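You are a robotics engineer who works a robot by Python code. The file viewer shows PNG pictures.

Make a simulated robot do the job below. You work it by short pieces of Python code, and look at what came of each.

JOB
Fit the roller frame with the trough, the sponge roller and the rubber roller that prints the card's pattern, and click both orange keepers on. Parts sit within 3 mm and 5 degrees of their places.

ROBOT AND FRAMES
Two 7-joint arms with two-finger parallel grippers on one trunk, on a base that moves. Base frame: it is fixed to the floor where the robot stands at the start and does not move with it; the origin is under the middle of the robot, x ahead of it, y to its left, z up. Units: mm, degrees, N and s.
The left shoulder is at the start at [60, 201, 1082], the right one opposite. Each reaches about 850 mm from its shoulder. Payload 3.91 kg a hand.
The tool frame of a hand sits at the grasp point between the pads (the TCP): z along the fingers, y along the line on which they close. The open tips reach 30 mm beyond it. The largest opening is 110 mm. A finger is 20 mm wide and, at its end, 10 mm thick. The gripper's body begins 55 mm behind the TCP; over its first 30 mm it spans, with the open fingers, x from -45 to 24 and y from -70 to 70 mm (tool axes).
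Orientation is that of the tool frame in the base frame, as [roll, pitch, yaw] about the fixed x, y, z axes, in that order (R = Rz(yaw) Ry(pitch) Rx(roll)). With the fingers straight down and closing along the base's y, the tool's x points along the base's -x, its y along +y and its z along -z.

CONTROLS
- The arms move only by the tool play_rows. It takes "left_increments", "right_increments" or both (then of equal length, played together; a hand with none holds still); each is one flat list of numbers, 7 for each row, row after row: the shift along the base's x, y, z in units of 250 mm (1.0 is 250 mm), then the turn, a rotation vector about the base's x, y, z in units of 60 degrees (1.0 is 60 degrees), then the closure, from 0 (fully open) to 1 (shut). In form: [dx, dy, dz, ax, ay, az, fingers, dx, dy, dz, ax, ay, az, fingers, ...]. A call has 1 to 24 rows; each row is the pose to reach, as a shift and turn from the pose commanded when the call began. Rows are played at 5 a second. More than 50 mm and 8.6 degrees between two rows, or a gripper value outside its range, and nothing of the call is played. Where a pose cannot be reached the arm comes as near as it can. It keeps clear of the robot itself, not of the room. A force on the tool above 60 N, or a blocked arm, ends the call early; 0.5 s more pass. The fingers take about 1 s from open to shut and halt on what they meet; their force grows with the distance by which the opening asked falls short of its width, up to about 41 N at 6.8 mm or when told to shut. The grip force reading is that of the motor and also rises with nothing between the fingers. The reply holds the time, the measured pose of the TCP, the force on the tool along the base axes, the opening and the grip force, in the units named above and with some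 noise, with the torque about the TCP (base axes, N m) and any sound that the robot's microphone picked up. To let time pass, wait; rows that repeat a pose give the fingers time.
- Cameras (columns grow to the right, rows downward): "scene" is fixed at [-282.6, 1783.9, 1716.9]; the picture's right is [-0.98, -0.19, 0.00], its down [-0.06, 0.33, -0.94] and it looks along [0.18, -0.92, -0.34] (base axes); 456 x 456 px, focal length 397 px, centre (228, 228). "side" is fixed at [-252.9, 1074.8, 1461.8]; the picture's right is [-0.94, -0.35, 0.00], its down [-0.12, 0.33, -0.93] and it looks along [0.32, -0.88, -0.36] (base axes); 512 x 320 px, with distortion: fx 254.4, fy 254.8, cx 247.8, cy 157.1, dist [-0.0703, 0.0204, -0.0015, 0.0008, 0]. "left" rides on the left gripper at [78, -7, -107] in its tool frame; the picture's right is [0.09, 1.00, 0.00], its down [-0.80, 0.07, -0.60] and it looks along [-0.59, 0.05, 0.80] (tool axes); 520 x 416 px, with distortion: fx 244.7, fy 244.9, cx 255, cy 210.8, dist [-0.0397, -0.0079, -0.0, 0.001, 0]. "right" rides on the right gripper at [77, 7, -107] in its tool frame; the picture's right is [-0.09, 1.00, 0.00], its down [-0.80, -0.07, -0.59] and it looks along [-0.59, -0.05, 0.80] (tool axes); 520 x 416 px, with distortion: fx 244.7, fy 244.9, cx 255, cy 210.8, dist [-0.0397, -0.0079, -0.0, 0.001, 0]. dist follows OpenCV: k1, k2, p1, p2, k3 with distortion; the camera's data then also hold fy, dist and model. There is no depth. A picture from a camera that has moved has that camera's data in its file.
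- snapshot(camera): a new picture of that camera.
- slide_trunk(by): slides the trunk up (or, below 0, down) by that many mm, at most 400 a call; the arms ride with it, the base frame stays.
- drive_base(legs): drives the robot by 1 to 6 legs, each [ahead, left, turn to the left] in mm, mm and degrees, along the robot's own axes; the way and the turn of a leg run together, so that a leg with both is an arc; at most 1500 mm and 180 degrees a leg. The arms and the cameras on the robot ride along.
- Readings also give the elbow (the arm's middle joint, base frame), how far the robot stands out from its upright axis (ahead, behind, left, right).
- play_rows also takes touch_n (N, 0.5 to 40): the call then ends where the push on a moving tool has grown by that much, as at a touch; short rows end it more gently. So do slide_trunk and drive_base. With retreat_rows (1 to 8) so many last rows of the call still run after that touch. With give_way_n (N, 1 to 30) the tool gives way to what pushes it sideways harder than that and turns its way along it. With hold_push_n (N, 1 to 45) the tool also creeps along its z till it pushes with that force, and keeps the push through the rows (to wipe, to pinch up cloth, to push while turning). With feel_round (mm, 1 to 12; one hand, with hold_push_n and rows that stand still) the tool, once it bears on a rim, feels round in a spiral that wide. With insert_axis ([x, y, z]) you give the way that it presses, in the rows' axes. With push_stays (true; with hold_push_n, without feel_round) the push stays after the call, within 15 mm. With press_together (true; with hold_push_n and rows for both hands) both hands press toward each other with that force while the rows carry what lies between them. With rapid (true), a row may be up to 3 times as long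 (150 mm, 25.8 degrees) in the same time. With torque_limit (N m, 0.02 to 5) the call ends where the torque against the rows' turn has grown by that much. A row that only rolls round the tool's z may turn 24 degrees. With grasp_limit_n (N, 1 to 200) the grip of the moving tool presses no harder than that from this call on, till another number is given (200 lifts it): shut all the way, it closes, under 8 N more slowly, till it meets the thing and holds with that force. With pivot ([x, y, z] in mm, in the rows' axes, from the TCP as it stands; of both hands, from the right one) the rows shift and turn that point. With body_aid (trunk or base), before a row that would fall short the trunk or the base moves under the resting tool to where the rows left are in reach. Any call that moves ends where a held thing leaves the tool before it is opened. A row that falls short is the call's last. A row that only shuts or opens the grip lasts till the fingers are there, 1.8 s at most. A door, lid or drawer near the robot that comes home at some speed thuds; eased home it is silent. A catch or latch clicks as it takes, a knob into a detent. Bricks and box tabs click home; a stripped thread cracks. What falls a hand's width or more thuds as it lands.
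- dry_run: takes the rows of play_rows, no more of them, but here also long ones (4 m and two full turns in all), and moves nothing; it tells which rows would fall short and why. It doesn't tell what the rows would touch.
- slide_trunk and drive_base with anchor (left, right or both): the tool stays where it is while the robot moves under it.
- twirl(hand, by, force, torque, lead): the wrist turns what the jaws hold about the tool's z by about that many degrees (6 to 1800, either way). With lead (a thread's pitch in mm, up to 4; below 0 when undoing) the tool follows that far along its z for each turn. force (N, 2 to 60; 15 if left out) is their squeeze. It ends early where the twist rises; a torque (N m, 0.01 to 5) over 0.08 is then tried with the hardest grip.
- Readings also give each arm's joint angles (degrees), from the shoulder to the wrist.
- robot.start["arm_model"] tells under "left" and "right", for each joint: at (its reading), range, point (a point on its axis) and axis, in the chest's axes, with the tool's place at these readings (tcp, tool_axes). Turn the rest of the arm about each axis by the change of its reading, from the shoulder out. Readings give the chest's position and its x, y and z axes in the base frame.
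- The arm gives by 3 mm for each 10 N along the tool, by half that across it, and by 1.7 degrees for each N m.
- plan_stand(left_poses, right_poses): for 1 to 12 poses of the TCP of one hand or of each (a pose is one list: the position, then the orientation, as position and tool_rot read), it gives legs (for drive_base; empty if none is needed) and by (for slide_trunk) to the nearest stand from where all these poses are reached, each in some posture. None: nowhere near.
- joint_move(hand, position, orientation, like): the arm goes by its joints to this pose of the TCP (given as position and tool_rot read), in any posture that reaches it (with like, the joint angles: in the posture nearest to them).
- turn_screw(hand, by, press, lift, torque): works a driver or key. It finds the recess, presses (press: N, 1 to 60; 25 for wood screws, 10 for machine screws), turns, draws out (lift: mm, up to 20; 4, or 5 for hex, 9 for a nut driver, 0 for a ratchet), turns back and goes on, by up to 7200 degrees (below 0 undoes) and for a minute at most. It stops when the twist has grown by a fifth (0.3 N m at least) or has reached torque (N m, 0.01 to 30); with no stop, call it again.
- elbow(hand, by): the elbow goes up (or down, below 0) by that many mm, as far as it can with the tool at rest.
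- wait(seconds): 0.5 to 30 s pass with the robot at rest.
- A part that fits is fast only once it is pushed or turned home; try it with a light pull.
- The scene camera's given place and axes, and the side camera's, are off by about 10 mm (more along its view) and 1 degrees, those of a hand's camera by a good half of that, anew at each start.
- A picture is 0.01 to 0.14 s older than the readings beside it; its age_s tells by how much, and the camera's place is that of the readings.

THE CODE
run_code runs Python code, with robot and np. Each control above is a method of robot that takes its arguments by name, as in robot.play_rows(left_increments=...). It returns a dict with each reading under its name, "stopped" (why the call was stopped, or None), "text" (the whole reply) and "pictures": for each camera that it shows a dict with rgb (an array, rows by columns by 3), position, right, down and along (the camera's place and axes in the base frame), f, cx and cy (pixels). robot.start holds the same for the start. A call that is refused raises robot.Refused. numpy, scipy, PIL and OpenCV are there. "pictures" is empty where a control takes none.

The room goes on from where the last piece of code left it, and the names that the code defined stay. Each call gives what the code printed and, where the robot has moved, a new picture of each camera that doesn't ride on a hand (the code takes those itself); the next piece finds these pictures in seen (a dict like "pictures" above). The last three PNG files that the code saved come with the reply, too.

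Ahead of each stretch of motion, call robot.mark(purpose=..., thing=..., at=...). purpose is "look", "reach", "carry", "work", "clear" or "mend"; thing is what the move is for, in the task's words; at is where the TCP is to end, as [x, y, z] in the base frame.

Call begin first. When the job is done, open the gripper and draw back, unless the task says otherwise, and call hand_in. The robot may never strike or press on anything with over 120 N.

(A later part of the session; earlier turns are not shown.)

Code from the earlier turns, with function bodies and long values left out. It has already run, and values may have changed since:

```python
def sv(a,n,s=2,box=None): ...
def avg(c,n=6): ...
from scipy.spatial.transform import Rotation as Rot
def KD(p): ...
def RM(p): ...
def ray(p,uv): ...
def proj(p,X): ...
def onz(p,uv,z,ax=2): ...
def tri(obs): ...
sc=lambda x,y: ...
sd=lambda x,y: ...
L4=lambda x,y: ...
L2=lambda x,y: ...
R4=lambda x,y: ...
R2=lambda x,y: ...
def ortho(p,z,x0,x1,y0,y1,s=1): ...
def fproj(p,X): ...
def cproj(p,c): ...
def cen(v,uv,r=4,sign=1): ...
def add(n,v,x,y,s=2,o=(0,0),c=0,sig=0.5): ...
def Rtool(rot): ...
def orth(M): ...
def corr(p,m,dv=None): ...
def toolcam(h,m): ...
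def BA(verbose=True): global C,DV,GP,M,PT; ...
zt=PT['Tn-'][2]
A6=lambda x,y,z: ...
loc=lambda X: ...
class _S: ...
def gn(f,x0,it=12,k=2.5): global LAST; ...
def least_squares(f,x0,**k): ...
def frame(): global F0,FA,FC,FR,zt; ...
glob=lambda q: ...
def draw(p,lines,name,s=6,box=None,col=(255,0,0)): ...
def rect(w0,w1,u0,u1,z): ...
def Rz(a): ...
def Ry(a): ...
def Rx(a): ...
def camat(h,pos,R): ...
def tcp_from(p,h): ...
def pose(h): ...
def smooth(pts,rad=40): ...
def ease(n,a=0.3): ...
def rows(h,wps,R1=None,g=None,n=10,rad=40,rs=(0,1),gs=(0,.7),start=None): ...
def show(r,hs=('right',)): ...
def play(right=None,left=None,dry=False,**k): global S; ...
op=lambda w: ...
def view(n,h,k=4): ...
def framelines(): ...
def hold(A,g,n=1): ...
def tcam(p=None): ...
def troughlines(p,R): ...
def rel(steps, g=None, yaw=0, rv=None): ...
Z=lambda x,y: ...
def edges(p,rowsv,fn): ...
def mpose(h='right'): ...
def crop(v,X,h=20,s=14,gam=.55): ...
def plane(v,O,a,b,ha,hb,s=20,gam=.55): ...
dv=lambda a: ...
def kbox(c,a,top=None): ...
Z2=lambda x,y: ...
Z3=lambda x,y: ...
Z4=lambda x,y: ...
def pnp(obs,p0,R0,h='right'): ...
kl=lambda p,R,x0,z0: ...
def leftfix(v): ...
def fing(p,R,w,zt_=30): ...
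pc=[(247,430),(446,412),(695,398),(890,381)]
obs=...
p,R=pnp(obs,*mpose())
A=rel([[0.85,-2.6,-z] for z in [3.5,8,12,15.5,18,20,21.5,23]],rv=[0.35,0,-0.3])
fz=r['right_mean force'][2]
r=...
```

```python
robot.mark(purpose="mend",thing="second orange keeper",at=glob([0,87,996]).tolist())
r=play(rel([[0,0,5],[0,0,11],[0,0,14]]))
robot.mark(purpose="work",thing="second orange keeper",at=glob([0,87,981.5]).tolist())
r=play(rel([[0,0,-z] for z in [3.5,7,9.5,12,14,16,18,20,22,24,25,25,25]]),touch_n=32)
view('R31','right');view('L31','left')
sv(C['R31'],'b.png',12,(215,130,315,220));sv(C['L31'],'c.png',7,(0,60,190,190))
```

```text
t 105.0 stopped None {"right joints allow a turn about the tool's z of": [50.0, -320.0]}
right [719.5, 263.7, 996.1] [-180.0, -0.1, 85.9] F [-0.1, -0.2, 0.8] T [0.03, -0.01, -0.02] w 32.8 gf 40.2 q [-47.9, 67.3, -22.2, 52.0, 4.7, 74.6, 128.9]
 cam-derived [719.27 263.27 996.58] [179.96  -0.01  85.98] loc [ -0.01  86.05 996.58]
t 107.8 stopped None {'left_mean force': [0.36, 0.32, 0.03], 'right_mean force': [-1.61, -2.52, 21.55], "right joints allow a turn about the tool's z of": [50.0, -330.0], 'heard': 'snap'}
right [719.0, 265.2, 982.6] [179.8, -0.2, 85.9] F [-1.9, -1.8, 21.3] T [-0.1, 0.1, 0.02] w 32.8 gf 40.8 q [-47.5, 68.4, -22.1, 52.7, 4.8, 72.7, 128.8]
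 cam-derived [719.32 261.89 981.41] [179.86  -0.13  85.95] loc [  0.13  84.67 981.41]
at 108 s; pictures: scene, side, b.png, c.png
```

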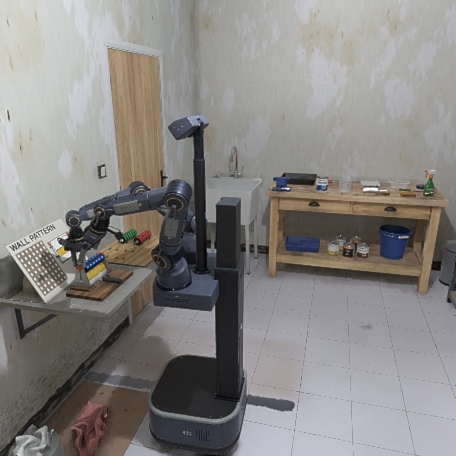

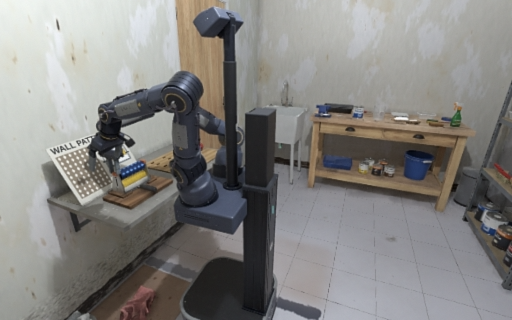

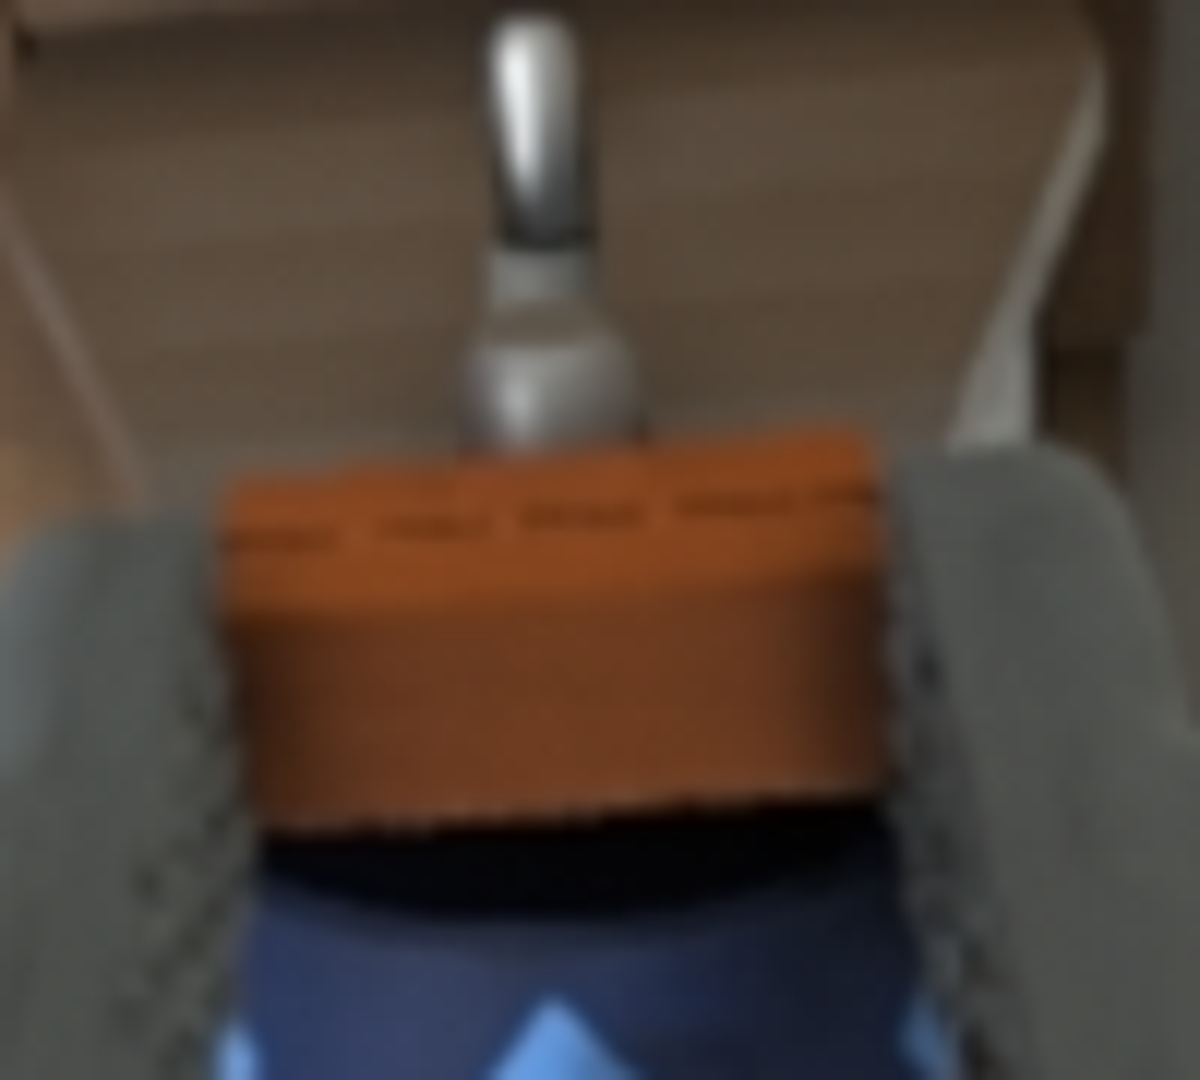

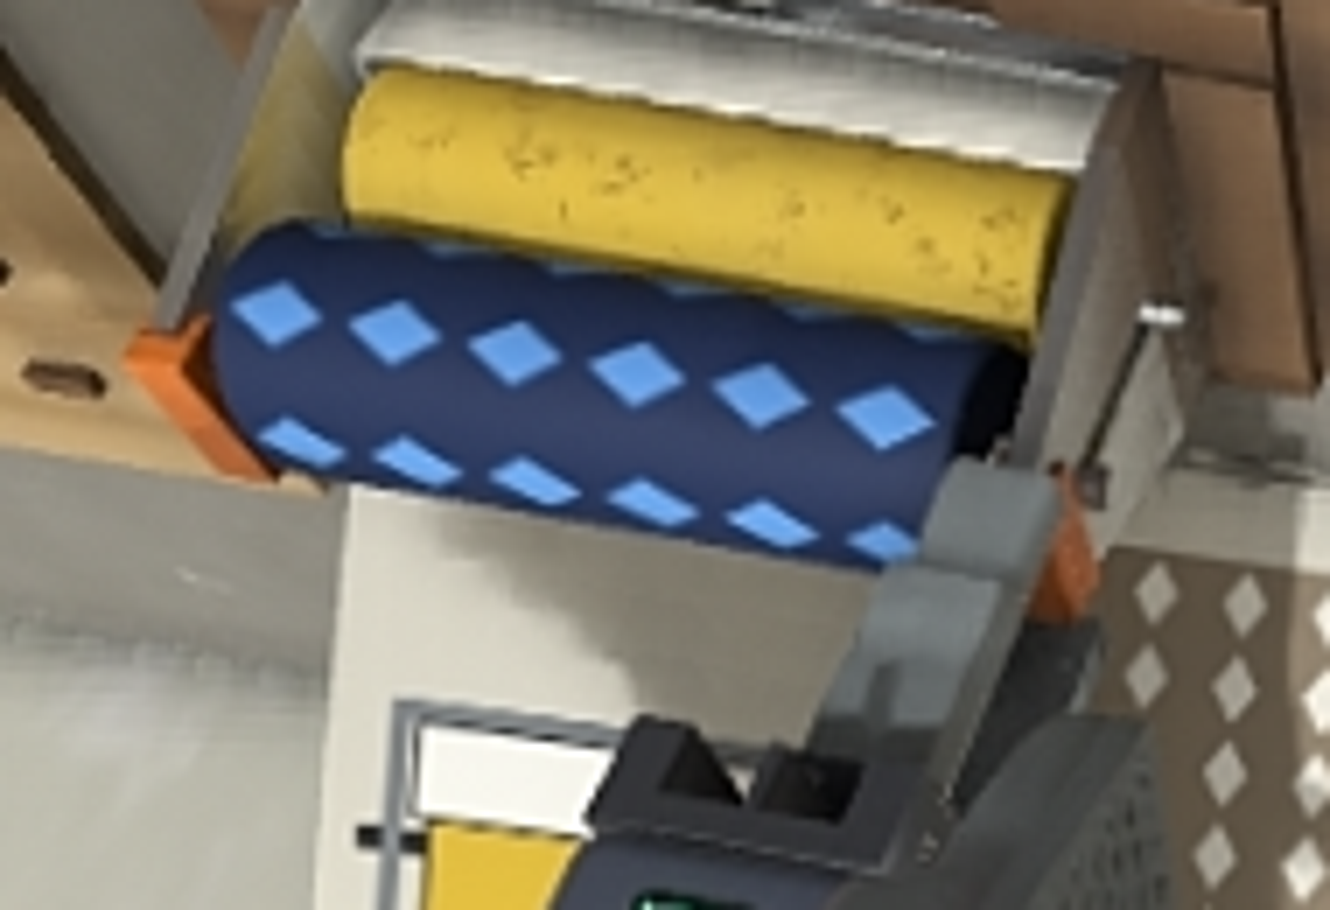

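```python
r=play(rel([[0,0,z] for z in [1.2,2.4,3.6,4.8,6,7,8,8.8,8.8,8.8]]))
for i in range(3):
    fz=r['right_mean force'][2]
    if 'heard' in r or fz<-2.3:break
    dz=min(2.6,(fz+3.0)/2.7)
    r=play(rel([[0,0,dz*e] for e in ([.25,.5,.75,1,1,1] if dz>1 else [.5,1,1,1])]))
```

```text
t 109.9 stopped None {'left_mean force': [-0.17, 0.01, -0.38], 'right_mean force': [-0.51, 0.01, 4.2], "right joints allow a turn about the tool's z of": [50.0, -320.0]}
right [719.1, 265.2, 982.6] [180.0, -0.1, 85.9] F [-0.9, -1.3, 4.1] T [0.01, -0.01, 0.05] w 32.8 gf 41.5 q [-47.6, 68.2, -22.1, 52.9, 4.8, 72.8, 128.8]
 cam-derived [720.23 263.69 982.04] [-179.99   -0.12   85.94] loc [  0.92  86.53 982.04]
t 111.2 stopped None {'left_mean force': [0.02, -0.06, 0.15], 'right_mean force': [-0.07, 0.97, -0.58], "right joints allow a turn about the tool's z of": [50.0, -320.0]}
right [719.1, 265.2, 982.7] [-179.9, -0.1, 85.9] F [-0.9, 1.2, -1.2] T [0.02, 0.01, 0.0] w 32.8 gf 41.3 q [-47.6, 68.1, -22.1, 53.0, 4.8, 72.8, 128.7]
 cam-derived [720.26 263.71 982.04] [-179.96   -0.12   85.93] loc [  0.95  86.55 982.04]
t 112.1 stopped None {'left_mean force': [0.02, 0.2, 0.1], 'right_mean force': [-0.27, 0.21, -3.32], "right joints allow a turn about the tool's z of": [50.0, -320.0]}
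right [719.3, 265.1, 982.7] [180.0, -0.1, 85.9] F [-0.1, 0.6, -3.5] T [0.03, -0.04, -0.04] w 32.8 gf 41.1 q [-47.6, 68.1, -22.1, 53.1, 4.8, 72.8, 128.8]
 cam-derived [720.45 263.62 982.13] [-179.97   -0.13   85.9 ] loc [  1.14  86.47 982.13]
at 112 s; pictures: scene, side
```

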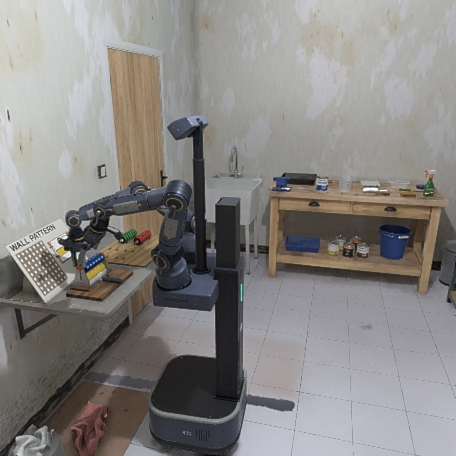

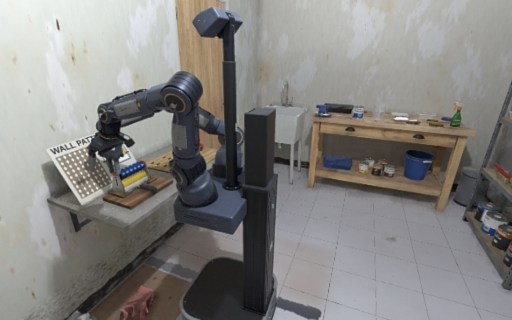

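```python
robot.mark(purpose="clear",thing="second orange keeper",at=[640,185,1130])
A=rel([[0,0,-1.1],[0,0,-1.1]]);A[1,6]=op(55)
r=play(A)
p,R=mpose()
A=rows('right',[[p[0],p[1]+1,1055],[640,185,1130]],None,0,n=10,rad=45,start=(p,R),gs=(.1,.9))
r=play(A)
view('R32','right');view('L32','left');leftfix('L32')
KL=kbox(glob([0,86.7,zt+7]),-FA)+kbox(glob([0,-86.7,zt+7]),-FA)
draw(C['R32'],KL[::2]+[glob(rect(-29.3,29.3,-82,82,871))],'a.png',5,(200,0,440,220),(0,255,0))
draw(C['L32'],KL[::2]+[glob([[0,80,882],[0,98,882]]),glob([[0,80,932],[0,98,932]])],'b.png',7,(0,35,190,165),(0,255,0));sv(C['R32'],'c.png',2)
```

```text
t 113.0 stopped None {"right joints allow a turn about the tool's z of": [50.0, -320.0]}
right [719.6, 263.5, 981.4] [-180.0, -0.1, 85.8] F [0.5, 0.6, 0.6] T [0.0, 0.03, -0.01] w 54.6 gf 0.1 q [-47.5, 68.2, -22.1, 52.8, 4.8, 73.0, 128.8]
 cam-derived [721.26 263.69 983.3 ] [-179.95   -0.     85.87] loc [  1.94  86.61 983.3 ]
right max step 28.9 mm 0.0 deg
t 115.3 stopped None {"right joints allow a turn about the tool's z of": [80.0, -330.0]}
right [638.0, 185.7, 1129.3] [180.0, -0.2, 85.9] F [-0.3, 0.4, 1.1] T [0.03, -0.01, -0.02] w 109.7 gf 0.0 q [-56.5, 41.5, -25.6, 72.2, 0.5, 80.7, 128.9]
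 cam-derived [ 640.22  184.6  1131.07] [179.9   -0.23  85.92] loc [ -73.5     2.16 1131.07]
res [-0.6 -1.8  0.5  0.6  0.4  1.   0.3  0.8  0.3  0.3 -0.3  0.1  0.4  0.3 -0.3  0.  -0.2 -0.  -1.1  0.5  1.5  0.2 -1.  -0.3]
at 115 s; pictures: scene, side, a.png, b.png, c.png
```

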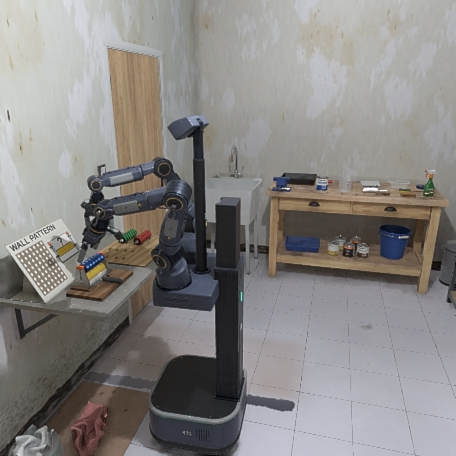

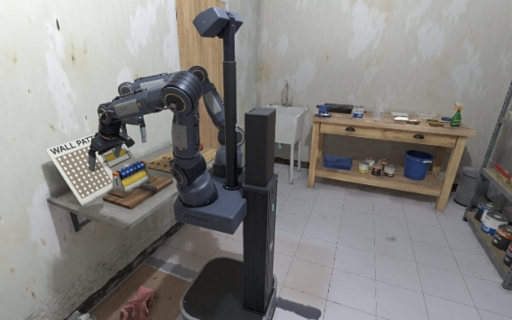

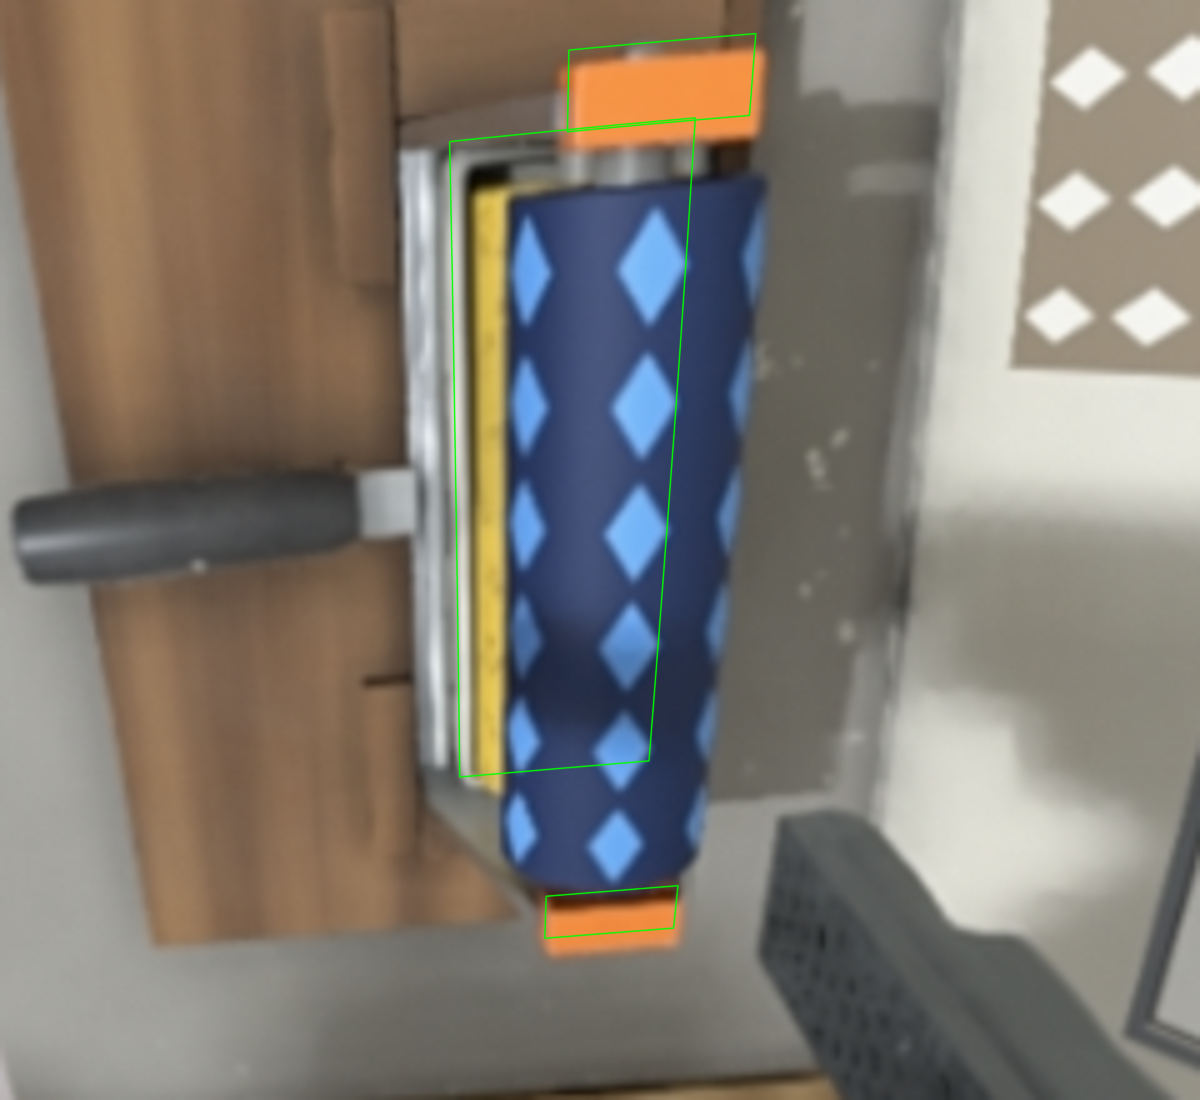

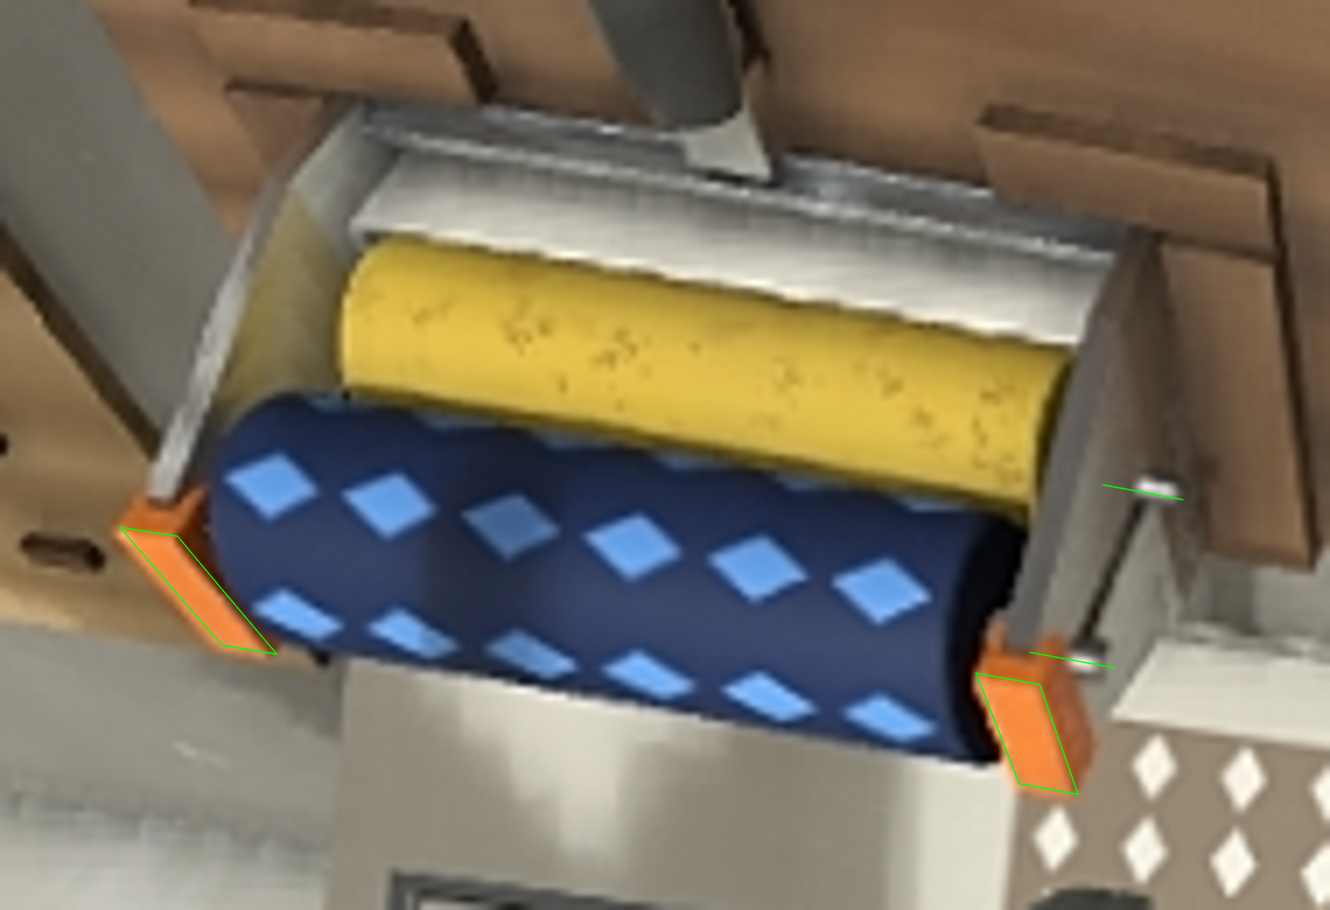

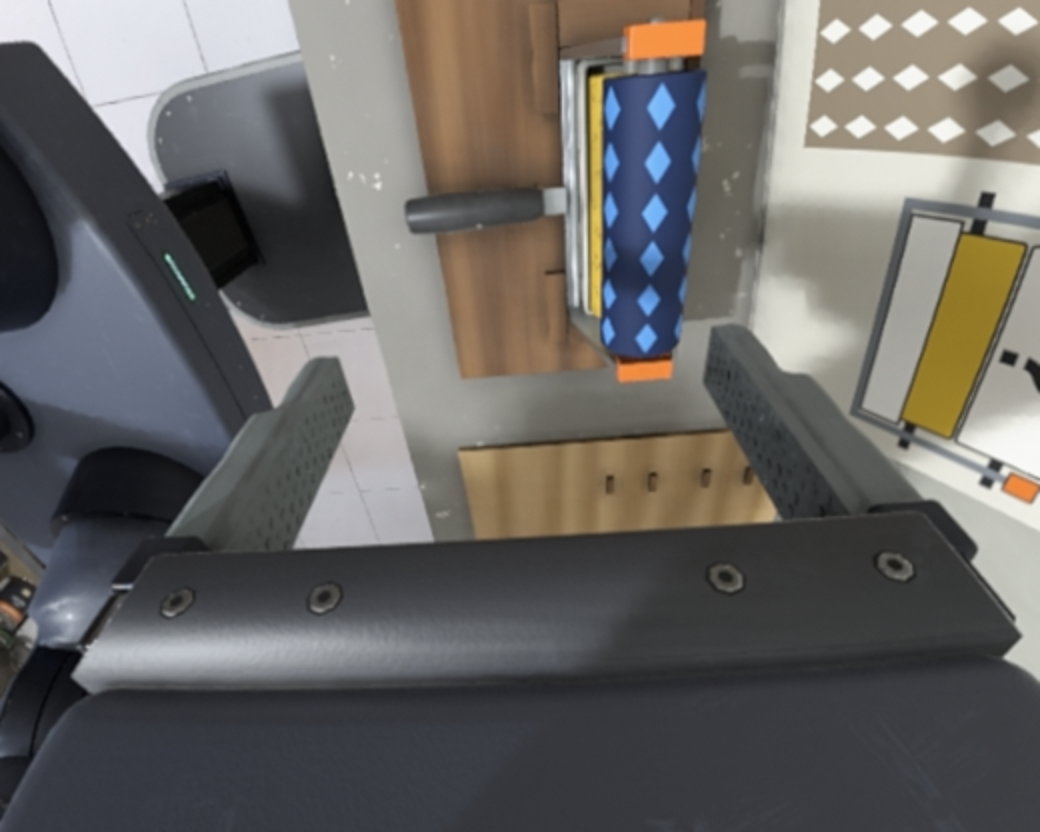

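Request:
hand_in()

```text
Handed in.
```

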